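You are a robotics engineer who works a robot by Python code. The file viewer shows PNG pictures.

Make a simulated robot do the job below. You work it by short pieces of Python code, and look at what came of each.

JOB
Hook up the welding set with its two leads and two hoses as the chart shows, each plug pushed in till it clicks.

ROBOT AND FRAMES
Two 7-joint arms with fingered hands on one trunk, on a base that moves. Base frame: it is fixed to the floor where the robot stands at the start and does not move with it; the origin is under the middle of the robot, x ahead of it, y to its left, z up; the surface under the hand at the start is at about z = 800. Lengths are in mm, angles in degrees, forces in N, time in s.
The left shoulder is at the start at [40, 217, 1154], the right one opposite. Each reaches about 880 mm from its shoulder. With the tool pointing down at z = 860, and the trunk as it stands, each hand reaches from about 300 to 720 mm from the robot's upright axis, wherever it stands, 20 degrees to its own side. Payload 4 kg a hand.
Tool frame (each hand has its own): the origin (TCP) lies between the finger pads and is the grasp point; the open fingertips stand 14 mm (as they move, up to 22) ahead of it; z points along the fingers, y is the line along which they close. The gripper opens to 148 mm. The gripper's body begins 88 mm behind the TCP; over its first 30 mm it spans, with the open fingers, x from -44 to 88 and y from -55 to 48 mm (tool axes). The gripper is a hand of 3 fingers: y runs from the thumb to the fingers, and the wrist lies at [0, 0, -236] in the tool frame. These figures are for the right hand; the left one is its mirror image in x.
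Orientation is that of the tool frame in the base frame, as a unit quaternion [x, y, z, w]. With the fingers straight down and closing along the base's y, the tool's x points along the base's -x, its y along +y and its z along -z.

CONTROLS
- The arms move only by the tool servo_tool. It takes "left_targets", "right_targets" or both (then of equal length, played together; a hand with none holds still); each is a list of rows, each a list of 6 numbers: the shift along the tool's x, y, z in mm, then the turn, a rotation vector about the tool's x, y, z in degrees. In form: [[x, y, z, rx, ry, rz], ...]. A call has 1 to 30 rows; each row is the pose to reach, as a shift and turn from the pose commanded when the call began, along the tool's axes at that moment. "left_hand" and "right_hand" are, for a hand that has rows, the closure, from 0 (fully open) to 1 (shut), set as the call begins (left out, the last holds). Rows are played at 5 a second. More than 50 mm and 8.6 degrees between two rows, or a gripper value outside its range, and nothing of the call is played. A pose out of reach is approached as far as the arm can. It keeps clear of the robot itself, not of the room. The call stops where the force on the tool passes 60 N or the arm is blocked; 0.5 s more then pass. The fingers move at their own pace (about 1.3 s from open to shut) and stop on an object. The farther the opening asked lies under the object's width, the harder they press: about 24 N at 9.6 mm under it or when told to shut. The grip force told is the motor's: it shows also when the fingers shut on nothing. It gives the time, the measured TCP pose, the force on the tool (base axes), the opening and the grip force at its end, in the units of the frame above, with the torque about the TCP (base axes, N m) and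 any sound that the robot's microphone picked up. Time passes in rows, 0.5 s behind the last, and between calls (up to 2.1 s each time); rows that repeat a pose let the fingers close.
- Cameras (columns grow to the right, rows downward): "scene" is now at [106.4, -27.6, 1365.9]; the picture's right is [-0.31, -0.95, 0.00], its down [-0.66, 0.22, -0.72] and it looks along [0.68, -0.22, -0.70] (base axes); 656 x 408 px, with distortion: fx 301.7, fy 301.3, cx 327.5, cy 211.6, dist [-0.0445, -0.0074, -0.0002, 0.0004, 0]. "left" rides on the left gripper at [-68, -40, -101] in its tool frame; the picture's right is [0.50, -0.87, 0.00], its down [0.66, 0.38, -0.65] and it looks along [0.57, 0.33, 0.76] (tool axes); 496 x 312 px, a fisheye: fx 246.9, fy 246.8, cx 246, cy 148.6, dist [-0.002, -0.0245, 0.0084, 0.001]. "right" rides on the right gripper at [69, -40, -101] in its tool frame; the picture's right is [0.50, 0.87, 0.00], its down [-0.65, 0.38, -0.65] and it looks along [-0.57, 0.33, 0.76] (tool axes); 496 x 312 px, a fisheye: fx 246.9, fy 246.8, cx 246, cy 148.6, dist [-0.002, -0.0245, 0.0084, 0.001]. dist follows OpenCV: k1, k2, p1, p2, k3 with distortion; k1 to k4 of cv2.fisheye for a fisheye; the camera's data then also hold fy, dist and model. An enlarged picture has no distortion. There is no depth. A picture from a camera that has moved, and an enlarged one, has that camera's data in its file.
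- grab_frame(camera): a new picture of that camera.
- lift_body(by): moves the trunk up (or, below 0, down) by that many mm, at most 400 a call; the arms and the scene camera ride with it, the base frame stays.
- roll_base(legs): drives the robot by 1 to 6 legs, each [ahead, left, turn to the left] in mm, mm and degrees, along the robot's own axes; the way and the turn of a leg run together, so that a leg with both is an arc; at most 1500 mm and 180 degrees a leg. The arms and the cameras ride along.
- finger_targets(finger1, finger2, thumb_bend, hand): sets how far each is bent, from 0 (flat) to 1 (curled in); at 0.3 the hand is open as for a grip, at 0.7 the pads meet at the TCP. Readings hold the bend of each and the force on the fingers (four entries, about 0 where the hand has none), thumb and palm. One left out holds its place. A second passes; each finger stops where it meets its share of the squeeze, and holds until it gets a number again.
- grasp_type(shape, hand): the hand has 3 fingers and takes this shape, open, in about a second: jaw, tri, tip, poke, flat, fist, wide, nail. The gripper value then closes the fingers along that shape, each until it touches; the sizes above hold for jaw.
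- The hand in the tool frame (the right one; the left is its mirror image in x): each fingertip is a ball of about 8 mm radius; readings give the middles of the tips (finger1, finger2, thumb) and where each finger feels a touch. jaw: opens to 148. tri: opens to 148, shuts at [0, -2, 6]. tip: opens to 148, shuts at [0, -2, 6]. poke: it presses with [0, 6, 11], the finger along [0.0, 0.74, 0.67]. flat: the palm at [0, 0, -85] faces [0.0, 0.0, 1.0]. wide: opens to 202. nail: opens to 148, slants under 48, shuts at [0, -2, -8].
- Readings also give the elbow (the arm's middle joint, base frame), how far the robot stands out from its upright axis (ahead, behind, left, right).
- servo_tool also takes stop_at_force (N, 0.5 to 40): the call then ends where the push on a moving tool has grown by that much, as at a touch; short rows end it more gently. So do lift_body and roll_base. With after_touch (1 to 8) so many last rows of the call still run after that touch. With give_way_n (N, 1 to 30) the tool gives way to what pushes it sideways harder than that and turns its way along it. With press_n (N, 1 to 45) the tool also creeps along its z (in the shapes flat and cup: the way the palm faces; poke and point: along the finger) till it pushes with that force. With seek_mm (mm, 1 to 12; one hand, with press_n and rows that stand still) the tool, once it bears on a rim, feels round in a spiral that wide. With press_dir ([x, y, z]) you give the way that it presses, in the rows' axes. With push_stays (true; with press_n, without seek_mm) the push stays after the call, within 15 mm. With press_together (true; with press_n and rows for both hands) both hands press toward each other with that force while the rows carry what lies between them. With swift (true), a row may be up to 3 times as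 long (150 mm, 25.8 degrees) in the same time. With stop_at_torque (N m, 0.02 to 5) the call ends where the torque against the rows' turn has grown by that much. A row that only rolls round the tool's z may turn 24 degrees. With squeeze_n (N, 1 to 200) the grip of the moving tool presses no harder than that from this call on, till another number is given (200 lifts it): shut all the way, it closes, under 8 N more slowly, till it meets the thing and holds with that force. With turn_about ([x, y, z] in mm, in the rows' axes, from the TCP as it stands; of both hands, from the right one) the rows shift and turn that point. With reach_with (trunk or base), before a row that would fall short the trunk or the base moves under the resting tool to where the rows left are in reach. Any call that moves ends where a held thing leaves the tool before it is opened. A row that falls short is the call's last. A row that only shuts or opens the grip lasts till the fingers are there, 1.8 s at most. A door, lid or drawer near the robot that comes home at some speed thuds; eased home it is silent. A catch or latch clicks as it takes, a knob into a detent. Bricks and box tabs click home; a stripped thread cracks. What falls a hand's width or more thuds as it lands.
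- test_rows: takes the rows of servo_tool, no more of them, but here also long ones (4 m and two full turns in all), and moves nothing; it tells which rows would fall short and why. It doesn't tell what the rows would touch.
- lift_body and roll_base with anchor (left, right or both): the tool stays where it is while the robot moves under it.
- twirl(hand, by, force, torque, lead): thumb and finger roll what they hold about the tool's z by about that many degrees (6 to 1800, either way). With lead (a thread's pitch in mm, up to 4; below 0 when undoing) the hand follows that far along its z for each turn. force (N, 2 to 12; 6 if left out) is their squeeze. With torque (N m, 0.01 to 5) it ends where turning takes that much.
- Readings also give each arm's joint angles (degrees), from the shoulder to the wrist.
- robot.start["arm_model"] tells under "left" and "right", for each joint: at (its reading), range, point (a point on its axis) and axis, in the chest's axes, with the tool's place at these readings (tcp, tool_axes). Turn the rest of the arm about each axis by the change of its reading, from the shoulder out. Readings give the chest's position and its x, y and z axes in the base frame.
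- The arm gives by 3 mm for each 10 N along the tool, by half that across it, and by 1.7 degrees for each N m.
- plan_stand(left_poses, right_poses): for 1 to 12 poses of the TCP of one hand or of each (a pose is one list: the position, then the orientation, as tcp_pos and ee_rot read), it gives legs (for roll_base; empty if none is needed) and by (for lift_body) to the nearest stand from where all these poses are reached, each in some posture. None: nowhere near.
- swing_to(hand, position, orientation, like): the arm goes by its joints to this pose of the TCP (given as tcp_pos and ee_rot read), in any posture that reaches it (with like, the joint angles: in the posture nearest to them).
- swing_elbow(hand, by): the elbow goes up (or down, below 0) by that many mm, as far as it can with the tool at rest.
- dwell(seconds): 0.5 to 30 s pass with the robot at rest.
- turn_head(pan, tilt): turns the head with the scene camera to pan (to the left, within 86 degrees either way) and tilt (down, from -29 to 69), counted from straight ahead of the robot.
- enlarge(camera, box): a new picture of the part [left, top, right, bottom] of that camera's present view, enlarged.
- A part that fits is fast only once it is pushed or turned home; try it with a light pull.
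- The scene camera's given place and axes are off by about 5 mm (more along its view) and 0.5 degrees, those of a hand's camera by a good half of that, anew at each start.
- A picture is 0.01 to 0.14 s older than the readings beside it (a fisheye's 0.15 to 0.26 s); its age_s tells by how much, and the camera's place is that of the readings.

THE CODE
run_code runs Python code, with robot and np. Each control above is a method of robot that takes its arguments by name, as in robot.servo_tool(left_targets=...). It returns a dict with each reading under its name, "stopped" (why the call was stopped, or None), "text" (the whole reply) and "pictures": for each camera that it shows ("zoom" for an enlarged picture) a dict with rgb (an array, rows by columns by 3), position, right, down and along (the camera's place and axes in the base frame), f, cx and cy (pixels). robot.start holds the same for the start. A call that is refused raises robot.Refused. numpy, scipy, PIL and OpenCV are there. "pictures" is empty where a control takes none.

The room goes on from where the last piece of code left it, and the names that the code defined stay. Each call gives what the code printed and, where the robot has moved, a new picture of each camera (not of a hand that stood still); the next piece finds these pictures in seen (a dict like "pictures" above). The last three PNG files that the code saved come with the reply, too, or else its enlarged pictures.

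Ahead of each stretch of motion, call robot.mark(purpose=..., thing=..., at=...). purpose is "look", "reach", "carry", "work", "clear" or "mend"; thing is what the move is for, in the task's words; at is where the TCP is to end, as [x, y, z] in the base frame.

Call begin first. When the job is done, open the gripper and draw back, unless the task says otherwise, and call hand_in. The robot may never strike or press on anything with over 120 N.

Request:
begin()

```text
The code runs in /workdir/runs/start0.
time_s: 0.0
left_tcp_pos: [445.5, 82.0, 1241.2]
left_ee_rot: [0.0, 1.0, -0.001, -0.001]
left_contact_force: [-0.8, 0.6, -0.2]
left_torque: [-0.02, 0.02, -0.01]
left_grip_width: 147.8
left_grip_force: 0.1
left_shape: jaw
left_bend: [0.3, 0.3, 0.3]
left_finger forces: [0.1, 0.0, 0.0, 0.1, 0.0, 0.0]
left_fingertips: [[-70.3, 41.2, 6.4], [70.9, 41.4, 6.5], [0.5, -82.6, 6.0]]
left_joint angles: [133.3, 19.5, -97.0, 80.7, -98.3, 130.7, -73.8]
left_elbow: [301.2, 310.3, 1395.6]
right_tcp_pos: [446.7, -269.5, 1143.5]
right_ee_rot: [0.0, 1.0, 0.001, -0.001]
right_contact_force: [0.0, -0.7, 0.1]
right_torque: [-0.01, 0.0, 0.02]
right_grip_width: 148.0
right_grip_force: 0.1
right_shape: jaw
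right_bend: [0.3, 0.3, 0.3]
right_finger forces: [0.0, 0.1, 0.1, 0.0, 0.2, 0.0]
right_fingertips: [[71.5, 40.6, 6.2], [-71.4, 41.2, 5.0], [-0.5, -81.9, 5.1]]
right_joint angles: [119.5, 48.1, -89.9, 99.9, -118.3, 137.5, 93.5]
right_elbow: [271.6, -468.9, 1285.3]
trunk travel left (down, up): [-325.0, 181.0]
robot x, y, heading: [-4.5, -1.9, 0.1]
stands out: [540.0, 276.0, 379.0, 537.0]
chest position: [5.5, -1.1, 1153.2]
chest axes: [[1.0, 0.0, -0.0043], [0.0, 1.0, 0.0009], [0.0043, -0.0009, 1.0]]
head pan, tilt: [-18.1, 43.9]
at 0 s; pictures: scene, right, left
```

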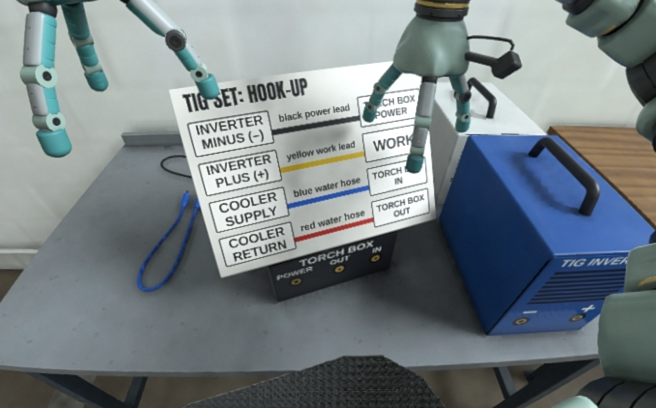

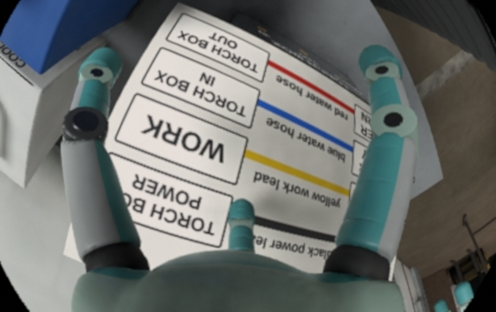

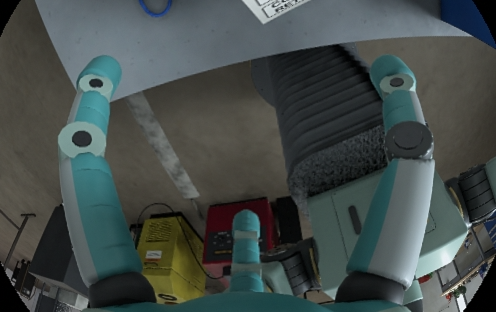

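```python
from PIL import Image
import cv2, json
print({k:(v if k!='pictures' and k!='text' else '...') for k,v in robot.start.items()})
p=robot.start['pictures']['scene']
print({k:v for k,v in p.items() if k!='rgb'})
r=robot.enlarge(camera='scene',box=[160,50,450,310])
r=robot.enlarge(camera='scene',box=[420,60,656,340])
r=robot.enlarge(camera='scene',box=[60,110,330,330])
```

```text
{'stopped': None, 'text': '...', 'time_s': 0.0, 'left_tcp_pos': [445.5, 82.0, 1241.2], 'left_ee_rot': [0.0, 1.0, -0.001, -0.001], 'left_contact_force': [-0.8, 0.6, -0.2], 'left_torque': [-0.02, 0.02, -0.01], 'left_grip_width': 147.8, 'left_grip_force': 0.1, 'left_shape': 'jaw', 'left_bend': [0.3, 0.3, 0.3], 'left_finger forces': [0.1, 0.0, 0.0, 0.1, 0.0, 0.0], 'left_fingertips': [[-70.3, 41.2, 6.4], [70.9, 41.4, 6.5], [0.5, -82.6, 6.0]], 'left_joint angles': [133.3, 19.5, -97.0, 80.7, -98.3, 130.7, -73.8], 'left_elbow': [301.2, 310.3, 1395.6], 'right_tcp_pos': [446.7, -269.5, 1143.5], 'right_ee_rot': [0.0, 1.0, 0.001, -0.001], 'right_contact_force': [0.0, -0.7, 0.1], 'right_torque': [-0.01, 0.0, 0.02], 'right_grip_width': 148.0, 'right_grip_force': 0.1, 'right_shape': 'jaw', 'right_bend': [0.3, 0.3, 0.3], 'right_finger forces': [0.0, 0.1, 0.1, 0.0, 0.2, 0.0], 'right_fingertips': [[71.5, 40.6, 6.2], [-71.4, 41.2, 5.0], [-0.5, -81.9, 5.1]], 'right_joint angles': [119.5, 48.1, -89.9, 99.9, -118.3, 137.5, 93.5], 'right_elbow': [271.6, -468.9, 1285.3], 'trunk travel left (down, up)': [-325.0, 181.0], 'robot x, y, heading': [-4.5, -1.9, 0.1], 'stands out': [540.0, 276.0, 379.0, 537.0], 'chest position': [5.5, -1.1, 1153.2], 'chest axes': [[1.0, 0.0, -0.0043], [0.0, 1.0, 0.0009], [0.0043, -0.0009, 1.0]], 'head pan, tilt': [-18.1, 43.9], 'pictures': '...', 'arm_model': {'left': {'at': [133.26, 19.47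, -97.01, 80.68, -98.26, 130.69, -73.83], 'range': [[-66.0, 170.0], [-23.0, 147.0], [-147.0, 147.0], [2.0, 144.0], [-164.0, 164.0], [-164.0, 164.0], [-172.0, 172.0]], 'point': [[35.1, 147.5, 0.8], [35.1, 217.6, 0.8], [110.0, 254.2, 71.9], [294.6, 311.5, 241.9], [351.5, 248.7, 282.1], [432.8, 84.5, 328.1], [433.2, 84.4, 273.1]], 'axis': [[0.0, -1.0, 0.0009], [-0.6885, 0.0007, 0.7253], [-0.6838, -0.3339, -0.6488], [0.6538, 0.1143, -0.748], [-0.4304, 0.8692, -0.2433], [0.2368, 0.8328, 0.5005], [-0.0073, 0.0017, 1.0]], 'slides': [False, False, False, False, False, False, False], 'tcp': [434.5, 84.1, 92.4], 'tool_axes': [[-1.0, -0.0008, -0.0073], [-0.0008, 1.0, -0.0017], [0.0073, -0.0017, -1.0]]}, 'right': {'at': [119.46, 48.06, -89.94, 99.93, -118.29, 137.49, 93.5], 'range': [[-66.0, 170.0], [-23.0, 147.0], [-147.0, 147.0], [2.0, 144.0], [-164.0, 164.0], [-164.0, 164.0], [-172.0, 172.0]], 'point': [[35.1, -145.3, 1.1], [35.1, -215.5, 1.2], [98.7, -297.0, 37.5], [266.5, -467.0, 133.5], [334.6, -415.6, 172.4], [435.9, -266.9, 230.3], [436.3, -267.0, 175.3]], 'axis': [[0.0, -1.0, 0.0009], [0.4956, -0.0008, -0.8686], [0.5805, -0.7436, 0.3319], [-0.4962, 0.0001, 0.8682], [0.5359, 0.7868, 0.3062], [-0.0492, 0.8641, -0.5009], [0.0074, -0.0004, -1.0]], 'slides': [False, False, False, False, False, False, False], 'tcp': [437.6, -267.0, -5.4], 'tool_axes': [[-1.0, -0.0001, -0.0074], [-0.0001, 1.0, -0.0004], [0.0074, -0.0004, -1.0]]}}}
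{'position': array([ 106.4,  -27.6, 1365.9]), 'right': array([-3.112e-01, -9.503e-01,  4.000e-04]), 'down': array([-0.6624,  0.2166, -0.7172]), 'along': array([ 0.6815, -0.2235, -0.6969]), 'f': 301.7, 'cx': 327.5, 'cy': 211.6, 'fy': 301.3, 'dist': array([-0.0445, -0.0074, -0.0002,  0.0004,  0.    ]), 'model': 'radial', 'age_s': 0.118}
at 0 s; pictures: 002_zoom.png, 003_zoom.png, 004_zoom.png
```

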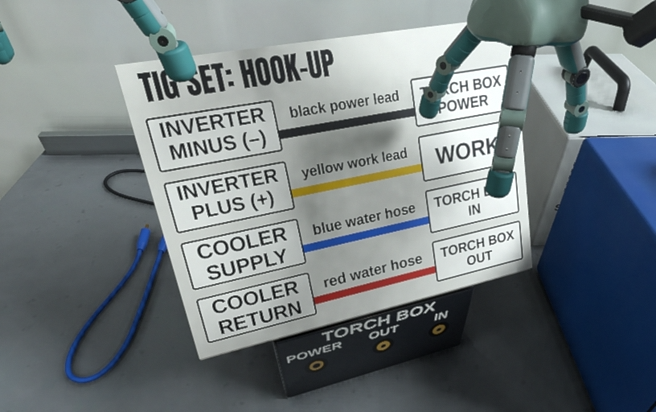

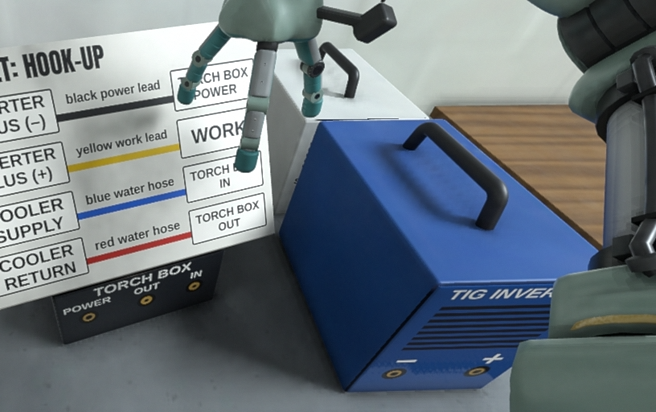

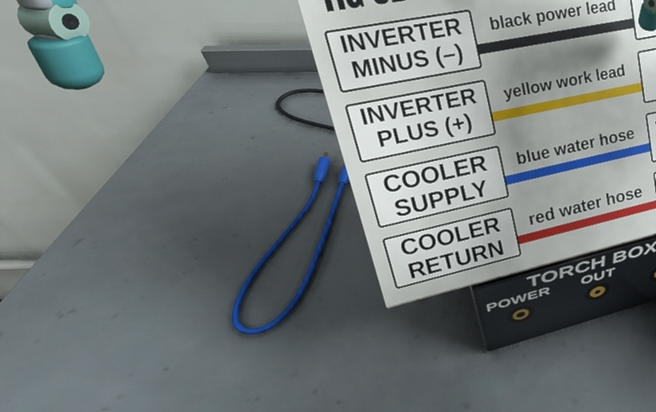

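```python
from scipy.spatial.transform import Rotation as Rot
np.set_printoptions(precision=1,suppress=True)
def Kd(p):
    return np.array([[p['f'],0,p['cx']],[0,p.get('fy',p['f']),p['cy']],[0,0,1.]]), np.array(p.get('dist',np.zeros(5)),float)
def ray(p,uv):
    K,d=Kd(p); uv=np.array(uv,float).reshape(1,1,2)
    m=p.get('model',None)
    if m is None or 'dist' not in p: n=[(uv[0,0,0]-K[0,2])/K[0,0],(uv[0,0,1]-K[1,2])/K[1,1]]
    elif m=='radial': n=cv2.undistortPointsIter(uv,K,d,None,None,(3,50,1e-9))[0,0]
    else: n=cv2.fisheye.undistortPoints(uv,K,d[:4])[0,0]
    v=np.array(p['along'])+n[0]*np.array(p['right'])+n[1]*np.array(p['down'])
    return np.array(p['position'],float), v/np.linalg.norm(v)
def onz(p,uv,z):
    o,v=ray(p,uv); return o+v*(z-o[2])/v[2]
def onplane(p,uv,p0,n):
    o,v=ray(p,uv); return o+v*((np.array(p0)-o)@n)/(v@n)
def proj(p,X):
    X=np.array(X,float).reshape(-1,3)-p['position']
    c=np.stack([X@p['right'],X@p['down'],X@p['along']],1)
    K,d=Kd(p); m=p.get('model',None)
    if m is None or 'dist' not in p: return (c[:,:2]/c[:,2:])*[K[0,0],K[1,1]]+K[:2,2]
    if m=='radial': return cv2.projectPoints(c,np.zeros(3),np.zeros(3),K,d)[0][:,0]
    r=np.hypot(c[:,0],c[:,1]); th=np.arctan2(r,c[:,2]); td=th*(1+d[0]*th**2+d[1]*th**4+d[2]*th**6+d[3]*th**8)
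    return c[:,:2]/np.maximum(r,1e-9)[:,None]*td[:,None]*[K[0,0],K[1,1]]+K[:2,2]
def tri(obs):
    A=np.zeros((3,3));b=np.zeros(3);R=[]
    for p,uv in obs:
        o,v=ray(p,uv);M=np.eye(3)-np.outer(v,v);A+=M;b+=M@o;R.append((o,M))
    X=np.linalg.solve(A,b)
    return X,[round(float(np.linalg.norm(M@(X-o))),1) for o,M in R]
def save(p,name,s=2):
    im=Image.fromarray(p['rgb'] if isinstance(p,dict) else p); im.resize((int(im.width*s),int(im.height*s)),Image.LANCZOS).save(name)
S0=robot.start['pictures']['scene']; R0=robot.start['pictures']['right']; L0=robot.start['pictures']['left']
print(R0.keys(),R0['model'])
for n,uv in dict(fl=(0,366),fm=(250,378),fr=(480,366),bl=(124,147),tbL=(276,302),tbR=(390,268),invFL=(488,335),invFR=(578,331),invBL=(439,226),blueloop=(143,290),blueplug=(186,198),black=(160,163)).items():
    print(n,onz(S0,uv,800))
# chart corners scene & right
print(tri([(S0,(436,219)),(R0,(179,3))]))
save(R0,'r0.png',2.5); save(L0,'l0.png',2.5); save(S0,'s0.png',2)
```

```text
dict_keys(['position', 'right', 'down', 'along', 'f', 'cx', 'cy', 'fy', 'dist', 'model', 'age_s', 'rgb']) fisheye
fl [453.4 510.8 800. ]
fm [307.   48.1 800. ]
fr [ 196.7 -345.   800. ]
bl [1200.5  378.6  800. ]
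tbL [437.9 -24.5 800. ]
tbR [ 441.5 -286.4  800. ]
invFL [ 239.6 -396.3  800. ]
invFR [ 183.  -574.3  800. ]
invBL [ 519.6 -465.9  800. ]
blueloop [552.3 245.8 800. ]
blueplug [838.3 157.5 800. ]
black [1049.5  243.5  800. ]
(array([ 445.1, -365.7,  932.4]), [4.4, 4.4])
at 0 s; pictures: r0.png, l0.png, s0.png
```

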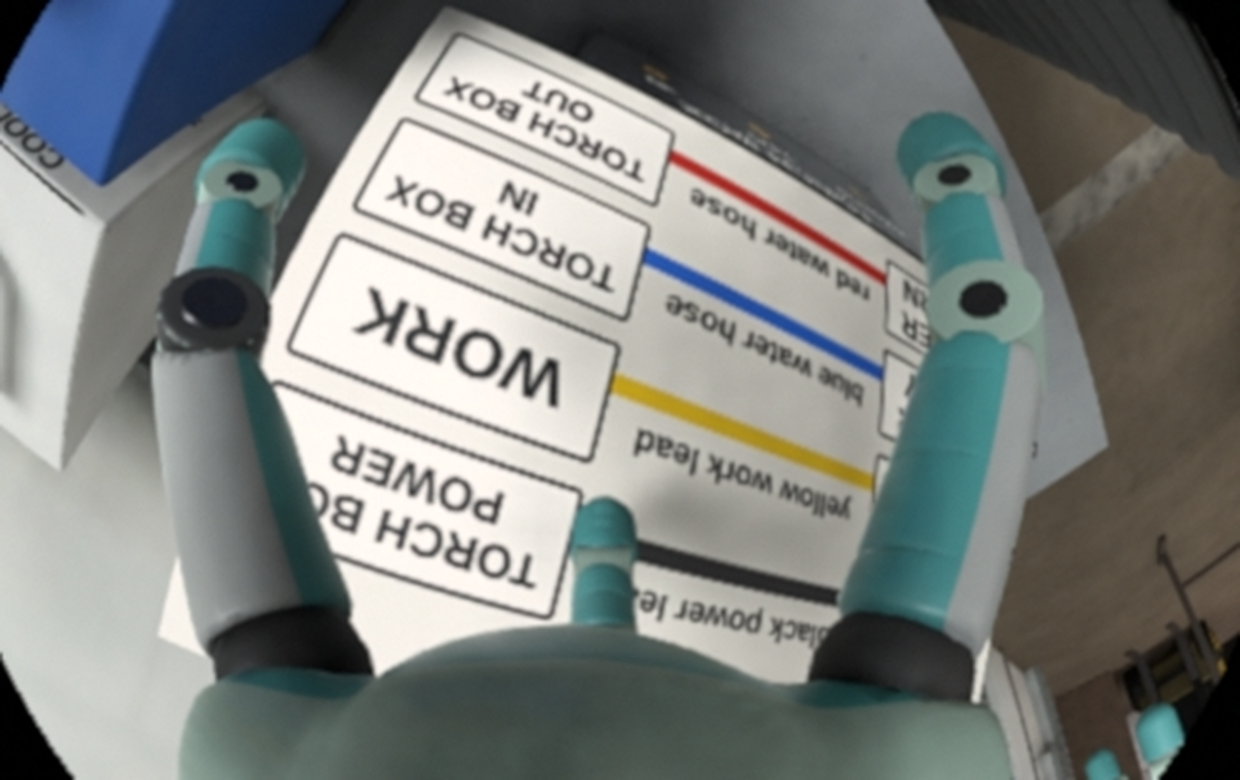

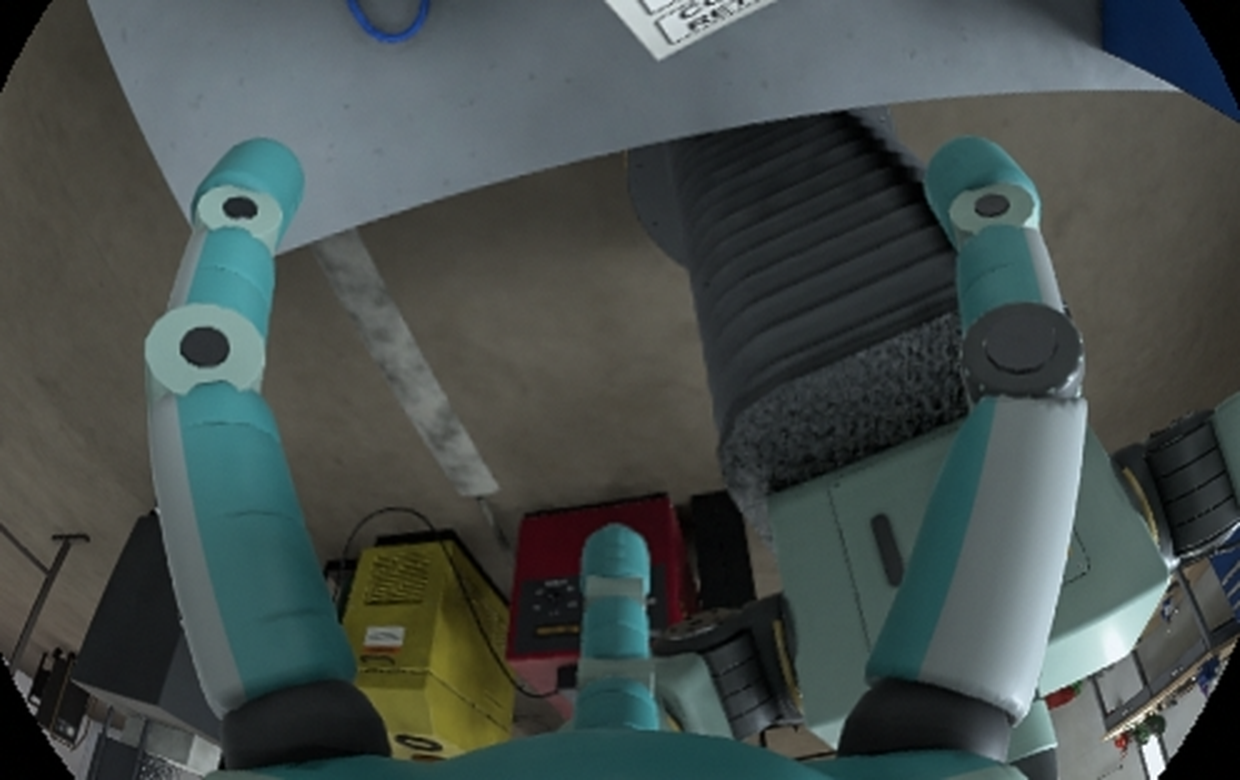

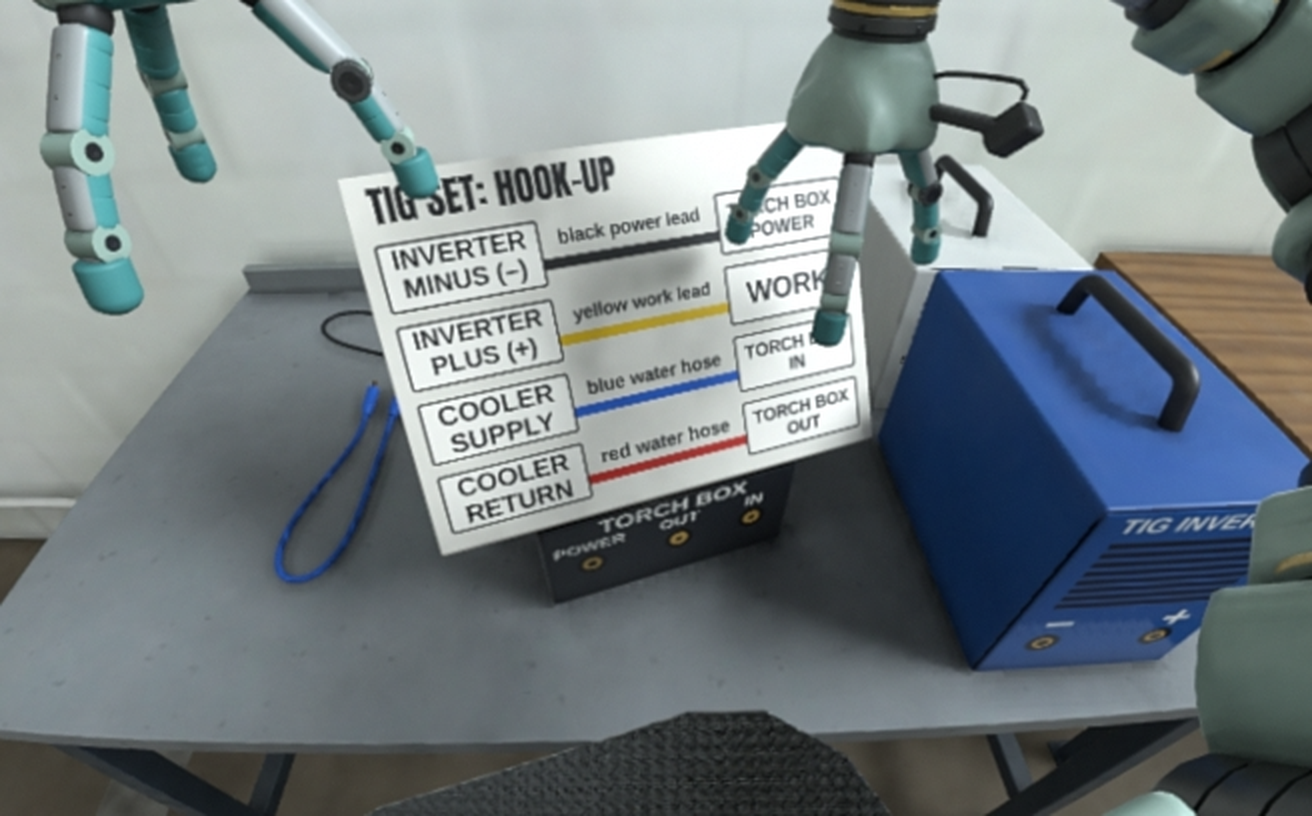

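```python
print(tri([(S0,(472,135)),(R0,(41,74))]),tri([(S0,(457,133)),(R0,(42,88))]))
robot.mark(purpose='look',thing='welding set',at=[446.7,-269.5,1143.5])
r=robot.turn_head(pan=-55,tilt=40); print(r['text'][:300], r['pictures'].keys())
S1=robot.grab_frame(camera='scene')['pictures']['scene']; save(S1,'s1.png',2)
```

```text
(array([ 523.7, -458.9, 1065.7]), [6.6, 6.6]) (array([ 570.8, -474.2, 1039. ]), [0.2, 0.2])
time_s: 1.4
left_tcp_pos: [445.4, 82.4, 1241.2]
left_ee_rot: [0.0, 1.0, 0.0, -0.001]
left_contact_force: [0.5, -0.2, 0.2]
left_torque: [-0.04, -0.03, 0.02]
left_grip_width: 147.8
left_grip_force: 0.1
left_shape: jaw
left_bend: [0.3, 0.3, 0.3]
left_finger forces: [0.1, 0.1, 0.0, 0.0, 0.0, 0.0]
left_f dict_keys([])
at 1 s; pictures: scene, s1.png
```

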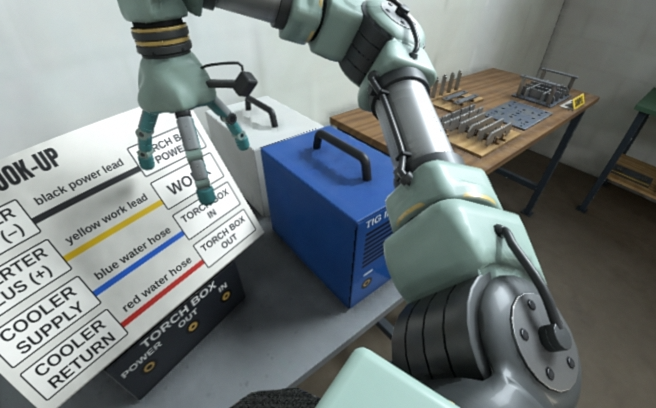

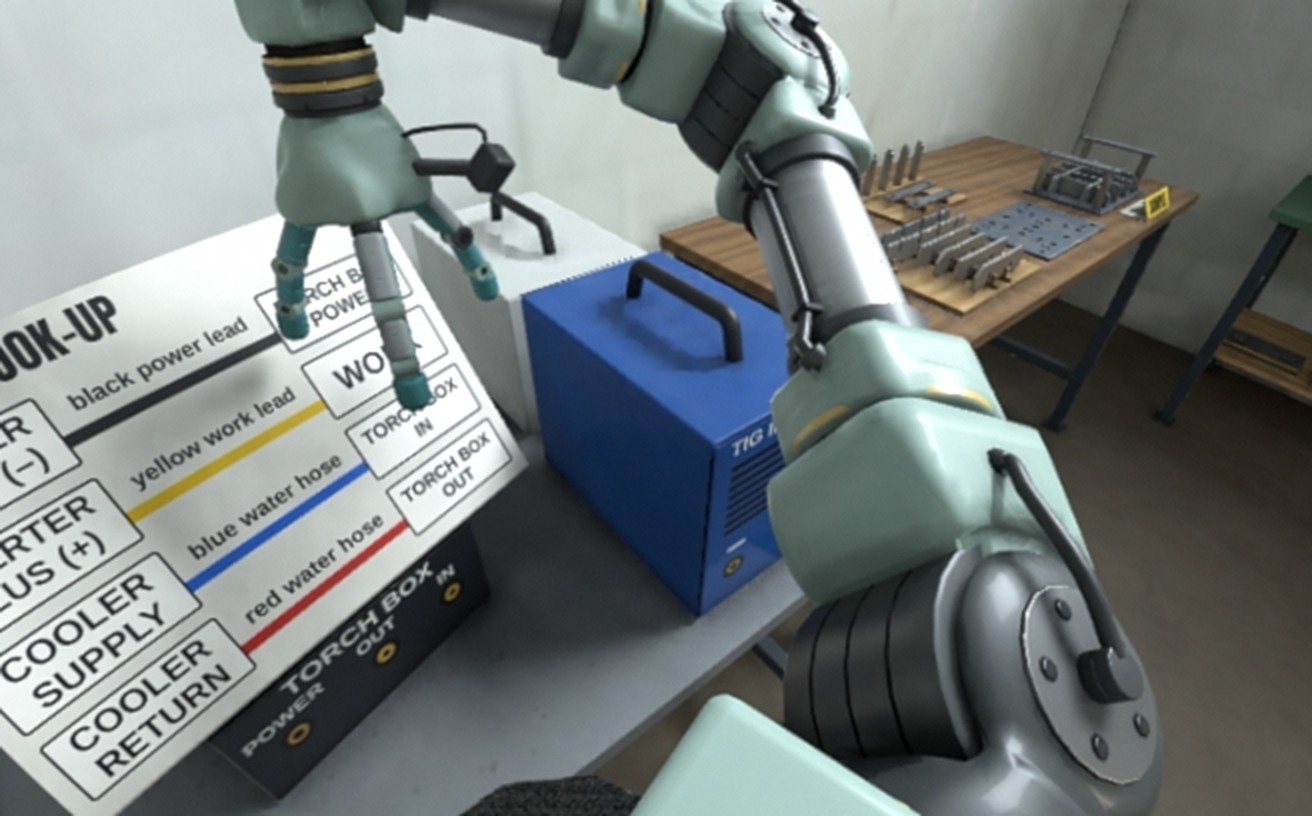

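```python
z=robot.enlarge(camera='scene',box=[190,90,330,250])
z2=robot.enlarge(camera='right',box=[0,0,140,200])
save(z['pictures']['zoom'],'z1.png',1.3); save(z2['pictures']['zoom'],'z2.png',1.3)
robot.mark(purpose='look',thing='leads and hoses',at=[445.5,82,1241.2])
r=robot.turn_head(pan=35,tilt=42)
S2=robot.grab_frame(camera='scene')['pictures']['scene']; save(S2,'s2.png',2)
print(onz(L0,(110,101),800))
```

```text
[447.9 516.8 800. ]
at 3 s; pictures: scene, z1.png, z2.png, s2.png
```

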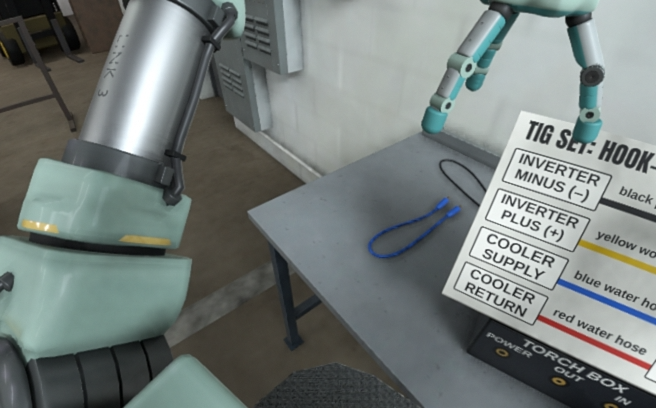

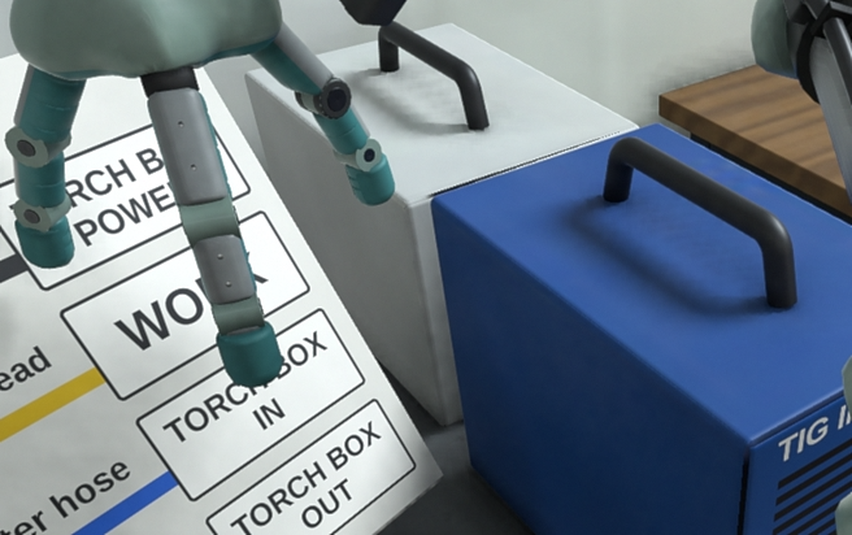

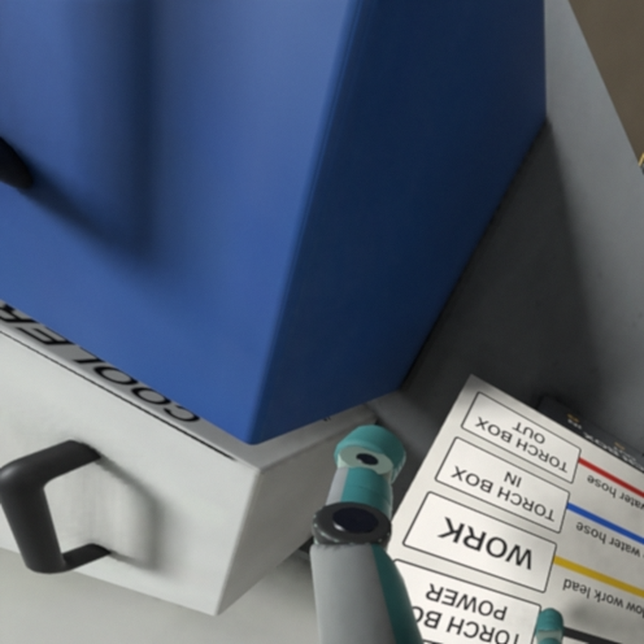

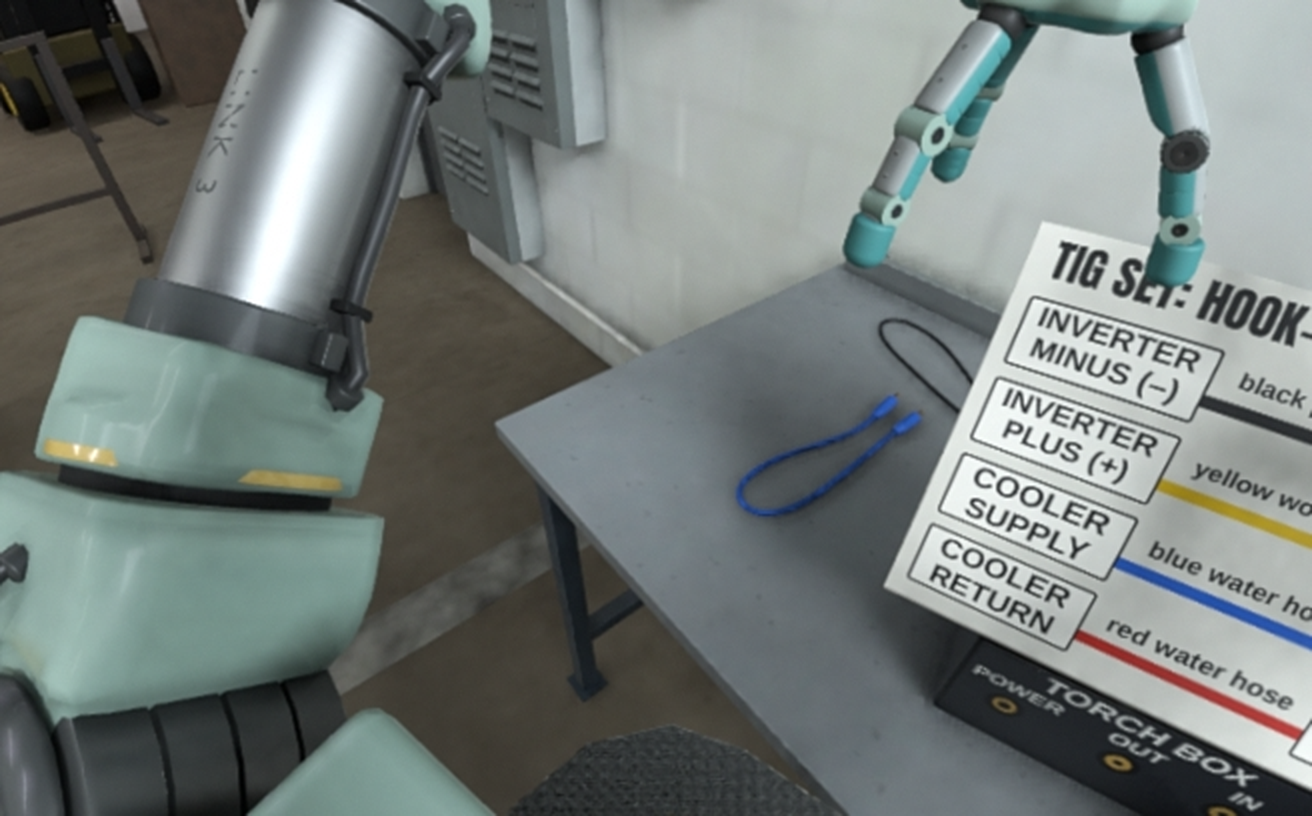

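```python
Z1=z['pictures']['zoom']; Z2=z2['pictures']['zoom']
print({k:v for k,v in Z1.items() if k!='rgb'}, Z1['rgb'].shape, Z2['rgb'].shape)
a=lambda u,v:(u/1.3-0.12,v/1.3-0.12)
print('cooler FL bottom',onz(Z1,a(443,426),800), onz(Z2,a(375,412),800))
print('inv BL bottom',onz(Z1,a(471,467),800), onz(Z2,a(400,390),800))
print('inv FL bottom',onz(S1,(349,307),800), onz(Z2,a(546,120),800))
print('inv BL top',tri([(Z1,a(431,199)),(Z2,a(249,443))]))
print('cool FL top',tri([(Z1,a(412,204)),(Z2,a(259,468))]))
print('cool BL top',tri([(Z1,a(246,74)),(Z2,a(218,613))]))
print('chart BR',tri([(Z1,a(442,476)),(Z2,a(470,376))]))
print('chart BL',tri([(S0,(221,277)),(L0,(264,23.5))]),tri([(S2,(442,294)),(L0,(264,23.5))]))
print('chart TR',tri([(S0,(392,62)),(R0,(64,254))]))
for n,uv in dict(fl=(248,211),bl=(423,133),leg=(294,345)).items(): print(n,onz(S2,uv,800 if n!='leg' else 0))
print('wall base',onz(S2,(235,126),0),onz(S2,(305,180),0))
print('table corner',tri([(S2,(248,211)),(L0,(110,101.5))]))
print('blue loop',tri([(S0,(144,291)),(L0,(157,15))]))
```

```text
{'position': array([  76.3,  -73. , 1371.9]), 'right': array([-0.8, -0.6,  0. ]), 'down': array([-0.4,  0.5, -0.8]), 'along': array([ 0.4, -0.6, -0.6]), 'f': 762.3, 'cx': 501.8, 'cy': 313.2, 'age_s': 0.116} (412, 656, 3) (496, 496, 3)
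cooler FL bottom [ 598.6 -501.   800. ] [ 597.2 -500.1  800. ]
inv BL bottom [ 543.  -476.9  800. ] [ 547.6 -471.6  800. ]
inv FL bottom [ 243.8 -394.4  800. ] [ 253.7 -389.   800. ]
inv BL top (array([ 541.1, -473.2, 1049.5]), [3.3, 3.3])
cool FL top (array([ 580.2, -487.9, 1027.2]), [4.2, 4.2])
cool BL top (array([ 791.7, -525.3, 1060. ]), [1.2, 1.2])
chart BR (array([ 449.5, -367.7,  928. ]), [2.5, 2.5])
chart BL (array([428.2,  55.8, 941. ]), [2.6, 2.6]) (array([427.2,  55.5, 938.8]), [3.0, 3.0])
chart TR (array([ 740.8, -388.8, 1146.2]), [5.0, 5.0])
fl [483.5 597.4 800. ]
bl [1209.9  368.   800. ]
leg [499.4 524.1   0. ]
wall base [1848.4 2415.1    0. ] [1529.3 1270.8    0. ]
table corner (array([447. , 521.5, 838.4]), [28.1, 28.1])
blue loop (array([543.6, 244.3, 807.8]), [4.2, 4.2])
at 3 s; pictures: none, as the robot has not moved
```

```python
TH=np.radians(-17.5); U=np.array([np.cos(TH),np.sin(TH),0]); V=np.array([-np.sin(TH),np.cos(TH),0]); Zv=np.array([0,0,1.])
def T(p): p=np.array(p,float); return np.array([p@U,p@V,p[2]])
def W(u,v,z): return u*U+v*V+z*Zv
last=robot.start
def show(r,keys=None):
    global last
    last=r
    ks=keys or ['time_s','stopped','robot x, y, heading','left_tcp_pos','left_contact_force','left_grip_width','right_tcp_pos','right_contact_force','right_grip_width']
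    print({k:r.get(k) for k in ks})
    for l in r['text'].split('\n'):
        if not any(l.startswith(s) for s in ['left_','right_','time_s','trunk travel','robot x','stands out','chest ','head pan']): print('   >',l)
def leg_to(x,y,h,cur=None):
    cx,cy,ch=cur if cur is not None else last['robot x, y, heading']
    dth=np.radians((h-ch+180)%360-180); d=np.array([x-cx,y-cy]); a=np.radians(ch)+dth/2
    s=np.sinc(dth/2/np.pi)
    return [float((d[0]*np.cos(a)+d[1]*np.sin(a))/s),float((-d[0]*np.sin(a)+d[1]*np.cos(a))/s),float(np.degrees(dth))]
g=W(-20,520,0)
print(g,leg_to(g[0],g[1],-17.5))
robot.mark(purpose='look',thing='leads and hoses behind the chart',at=list(W(425,600,1241)))
r=robot.roll_base(legs=[leg_to(g[0],g[1],-17.5)]); show(r)
r=robot.turn_head(pan=-25,tilt=36); show(r)
S3=robot.grab_frame(camera='scene')['pictures']['scene']; save(S3,'s3.png',2)
```

```text
[137.3 501.9   0. ] [64.2010090211, 521.5453754345609, -17.599999999999998]
{'time_s': 14.8, 'stopped': None, 'robot x, y, heading': [144.6, 508.7, -18.0], 'left_tcp_pos': [595.5, 448.9, 1240.8], 'left_contact_force': [-0.1, 0.9, 0.3], 'left_grip_width': 147.8, 'right_tcp_pos': [489.6, 115.0, 1143.2], 'right_contact_force': [0.0, 0.4, -0.3], 'right_grip_width': 147.7}
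{'time_s': 16.5, 'stopped': None, 'robot x, y, heading': [144.6, 508.7, -18.0], 'left_tcp_pos': [595.2, 450.1, 1240.7], 'left_contact_force': [0.3, -0.7, -0.4], 'left_grip_width': 147.8, 'right_tcp_pos': [490.0, 116.6, 1144.2], 'right_contact_force': [0.3, 0.3, 0.0], 'right_grip_width': 147.7}
at 16 s; pictures: scene, right, left, s3.png
```

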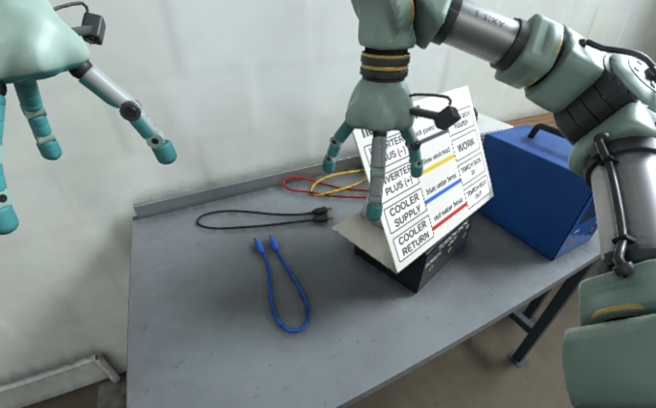

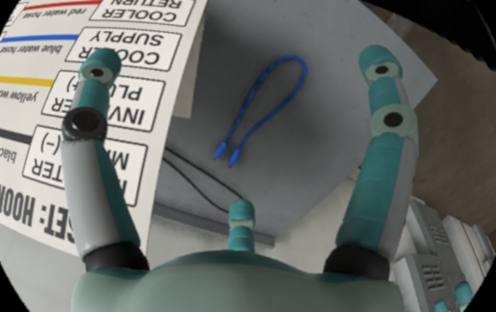

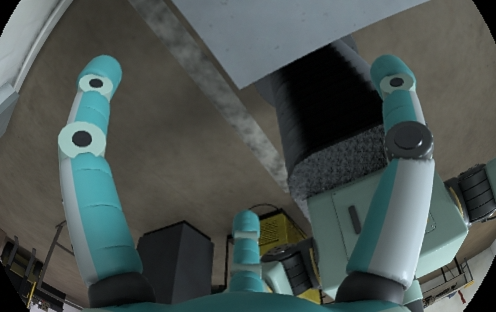

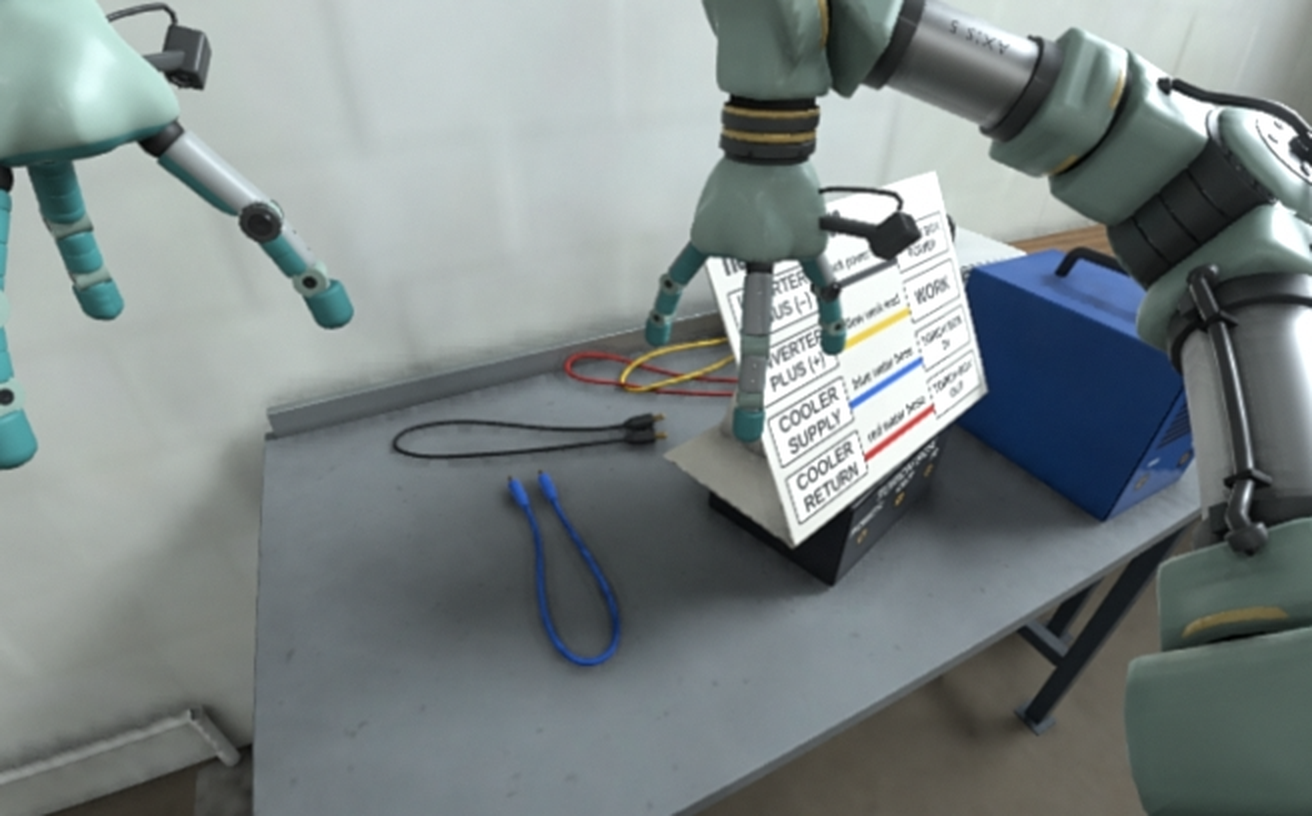

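```python
def zoom(cam,box,name=None,s=1.5):
    p=robot.enlarge(camera=cam,box=[float(b) for b in box])['pictures']['zoom']
    if name: save(p,name,s)
    return p
Z3=zoom('scene',[270,150,390,230],'z1.png',1.5)
Z4=zoom('scene',[235,195,345,265],'z2.png',1.5)
Z5=zoom('scene',[450,90,610,270],'z3.png',1.5)
for n,uv in dict(redloop=(283,183),yelloop=(310,190),red1=(367,190),red2=(367,197),yel1=(363,171),yel2=(366,181),blk1=(328,209),blk2=(328,218),blkloop=(197,221),blue1=(257,241),blue2=(272,239),blueloop=(294,331),tbFL=(416,292),tbBL=(354,251),tabBL=(133,219),tabFr=(340,407),tabFr2=(597,259),tabL=(127,407),invFL=(552,260)).items():
    X=onz(S3,uv,802); print(n,X,T(X))
```

```text
redloop [1058.   -98.4  802. ] [1038.6  224.3  802. ]
yelloop [ 952.1 -140.4  802. ] [950.3 152.4 802. ]
red1 [ 813.2 -290.5  802. ] [863.  -32.5 802. ]
red2 [ 783.1 -255.9  802. ] [823.8  -8.6 802. ]
yel1 [ 917.7 -386.5  802. ] [991.5 -92.6 802. ]
yel2 [ 857.8 -336.   802. ] [919.2 -62.5 802. ]
blk1 [ 822.7 -108.1  802. ] [817.2 144.3 802. ]
blk2 [787.2 -75.  802. ] [773.4 165.2 802. ]
blkloop [1054.1  236.2  802. ] [934.3 542.2 802. ]
blue1 [845.9 147.8 802. ] [762.3 395.4 802. ]
blue2 [823.9 111.3 802. ] [752.3 353.9 802. ]
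blueloop [548.6 245.3 802. ] [449.5 398.9 802. ]
tbFL [432.  -30.6 802. ] [421.3 100.7 802. ]
tbBL [629.5 -25.6 802. ] [608.  164.9 802. ]
tabBL [1205.7  385.5  802. ] [1034.   730.2  802. ]
tabFr [377.8 278.1 802. ] [276.7 378.8 802. ]
tabFr2 [ 143.4 -492.4  802. ] [ 284.8 -426.5  802. ]
tabL [626.  558.8 802. ] [429.  721.2 802. ]
invFL [ 234.8 -392.8  802. ] [ 342. -304.  802.]
at 16 s; pictures: z1.png, z2.png, z3.png
```

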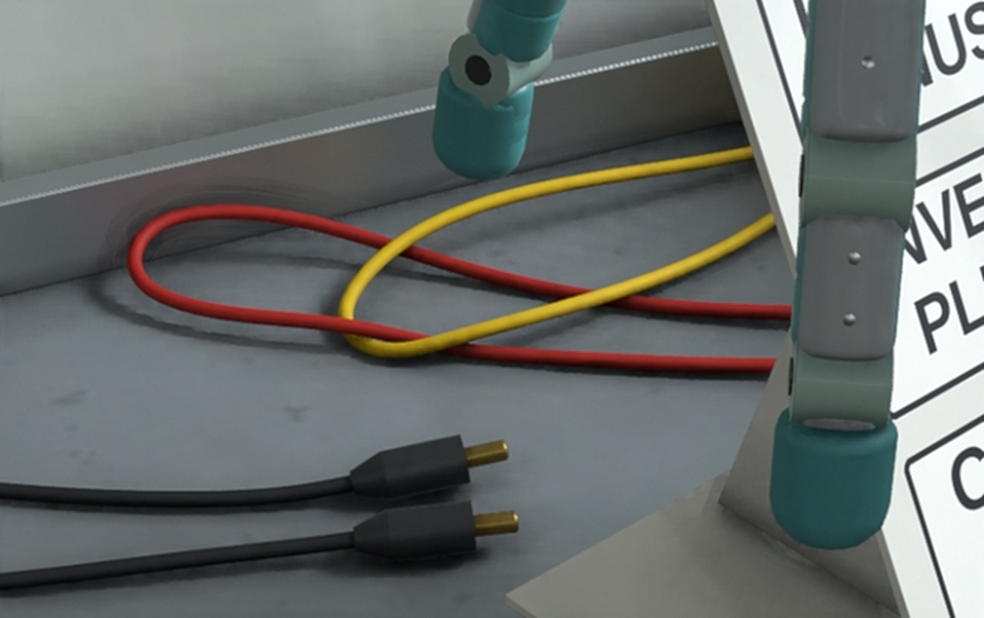

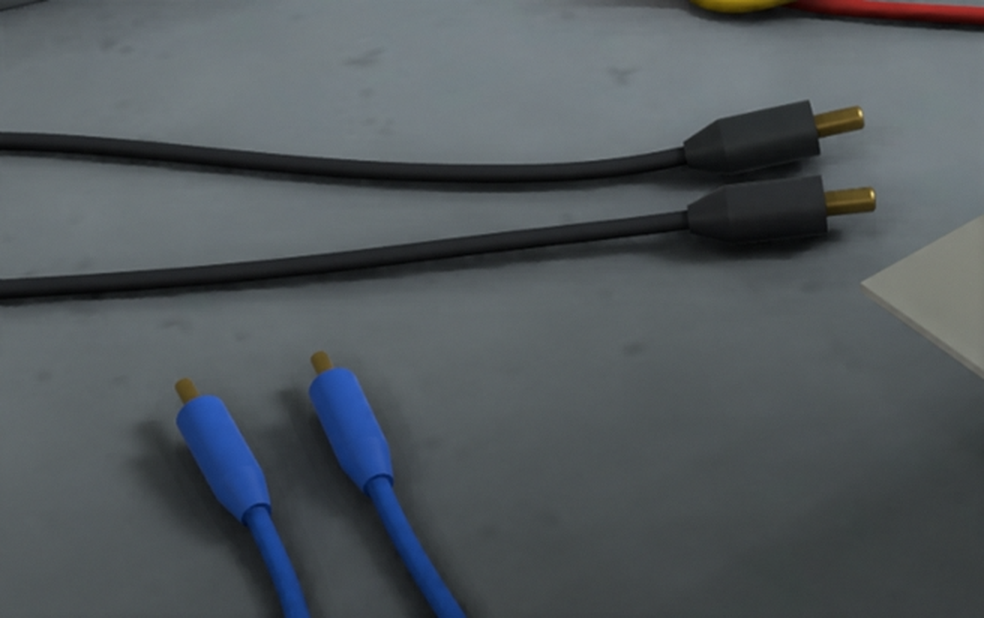

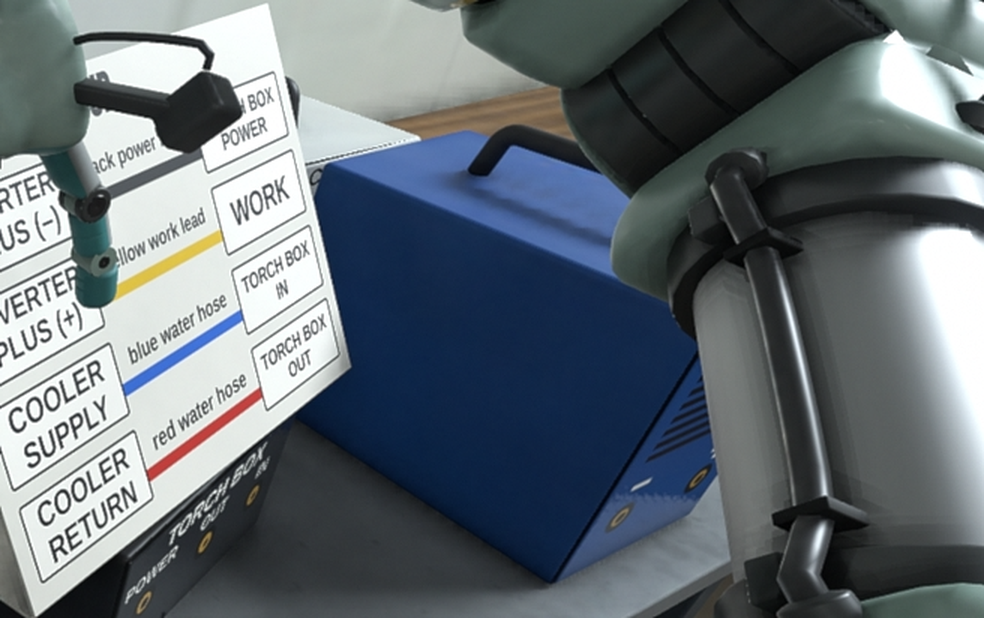

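```python
L3=seen['left']; R3=seen['right']
for n,uv in dict(dark1=(140,238),dark2=(186,221),dark3=(212,233),yellow=(260,215),wall=(20,90),wall2=(50,10)).items():
    X=onz(L3,uv,0); print(n,T(X))
print('wood table corner',T(onz(S1,(330,116),800)),T(onz(S1,(480,170),800)),T(onz(S1,(599,97),800)), 'leg',T(onz(S1,(527,213),0)))
print('legs',T(onz(S2,(294,345),0)),T(onz(S3,(517,361),0)))
print('wall',T(onz(S3,(0,400),0)),T(onz(S3,(95,372),0)),T(onz(S3,(118,381),0)))
Z6=zoom('scene',[0,300,170,408],'z1.png',1.3)
Z7=zoom('scene',[470,250,620,380],'z2.png',1.3)
save(L3,'z3.png',2.5)
```

```text
dark1 [-1107.   3054.6     0. ]
dark2 [-1042.3  2197.      0. ]
dark3 [-1368.7  2101.1     0. ]
yellow [-1306.9  1474.6     0. ]
wall [1004.8 2450.5    0. ]
wall2 [1144.2 1644.2    0. ]
wood table corner [1181.2 -894.4  800. ] [  484.7 -1032.6   800. ] [  493.6 -2395.4   800. ] leg [  503.  -2165.9     0. ]
legs [318.7 650.    0. ] [ 335.6 -613.2    0. ]
wall [1131.6 1614.6    0. ] [1120.1 1188.6    0. ] [1032.3 1084.     0. ]
at 16 s; pictures: z1.png, z2.png, z3.png
```

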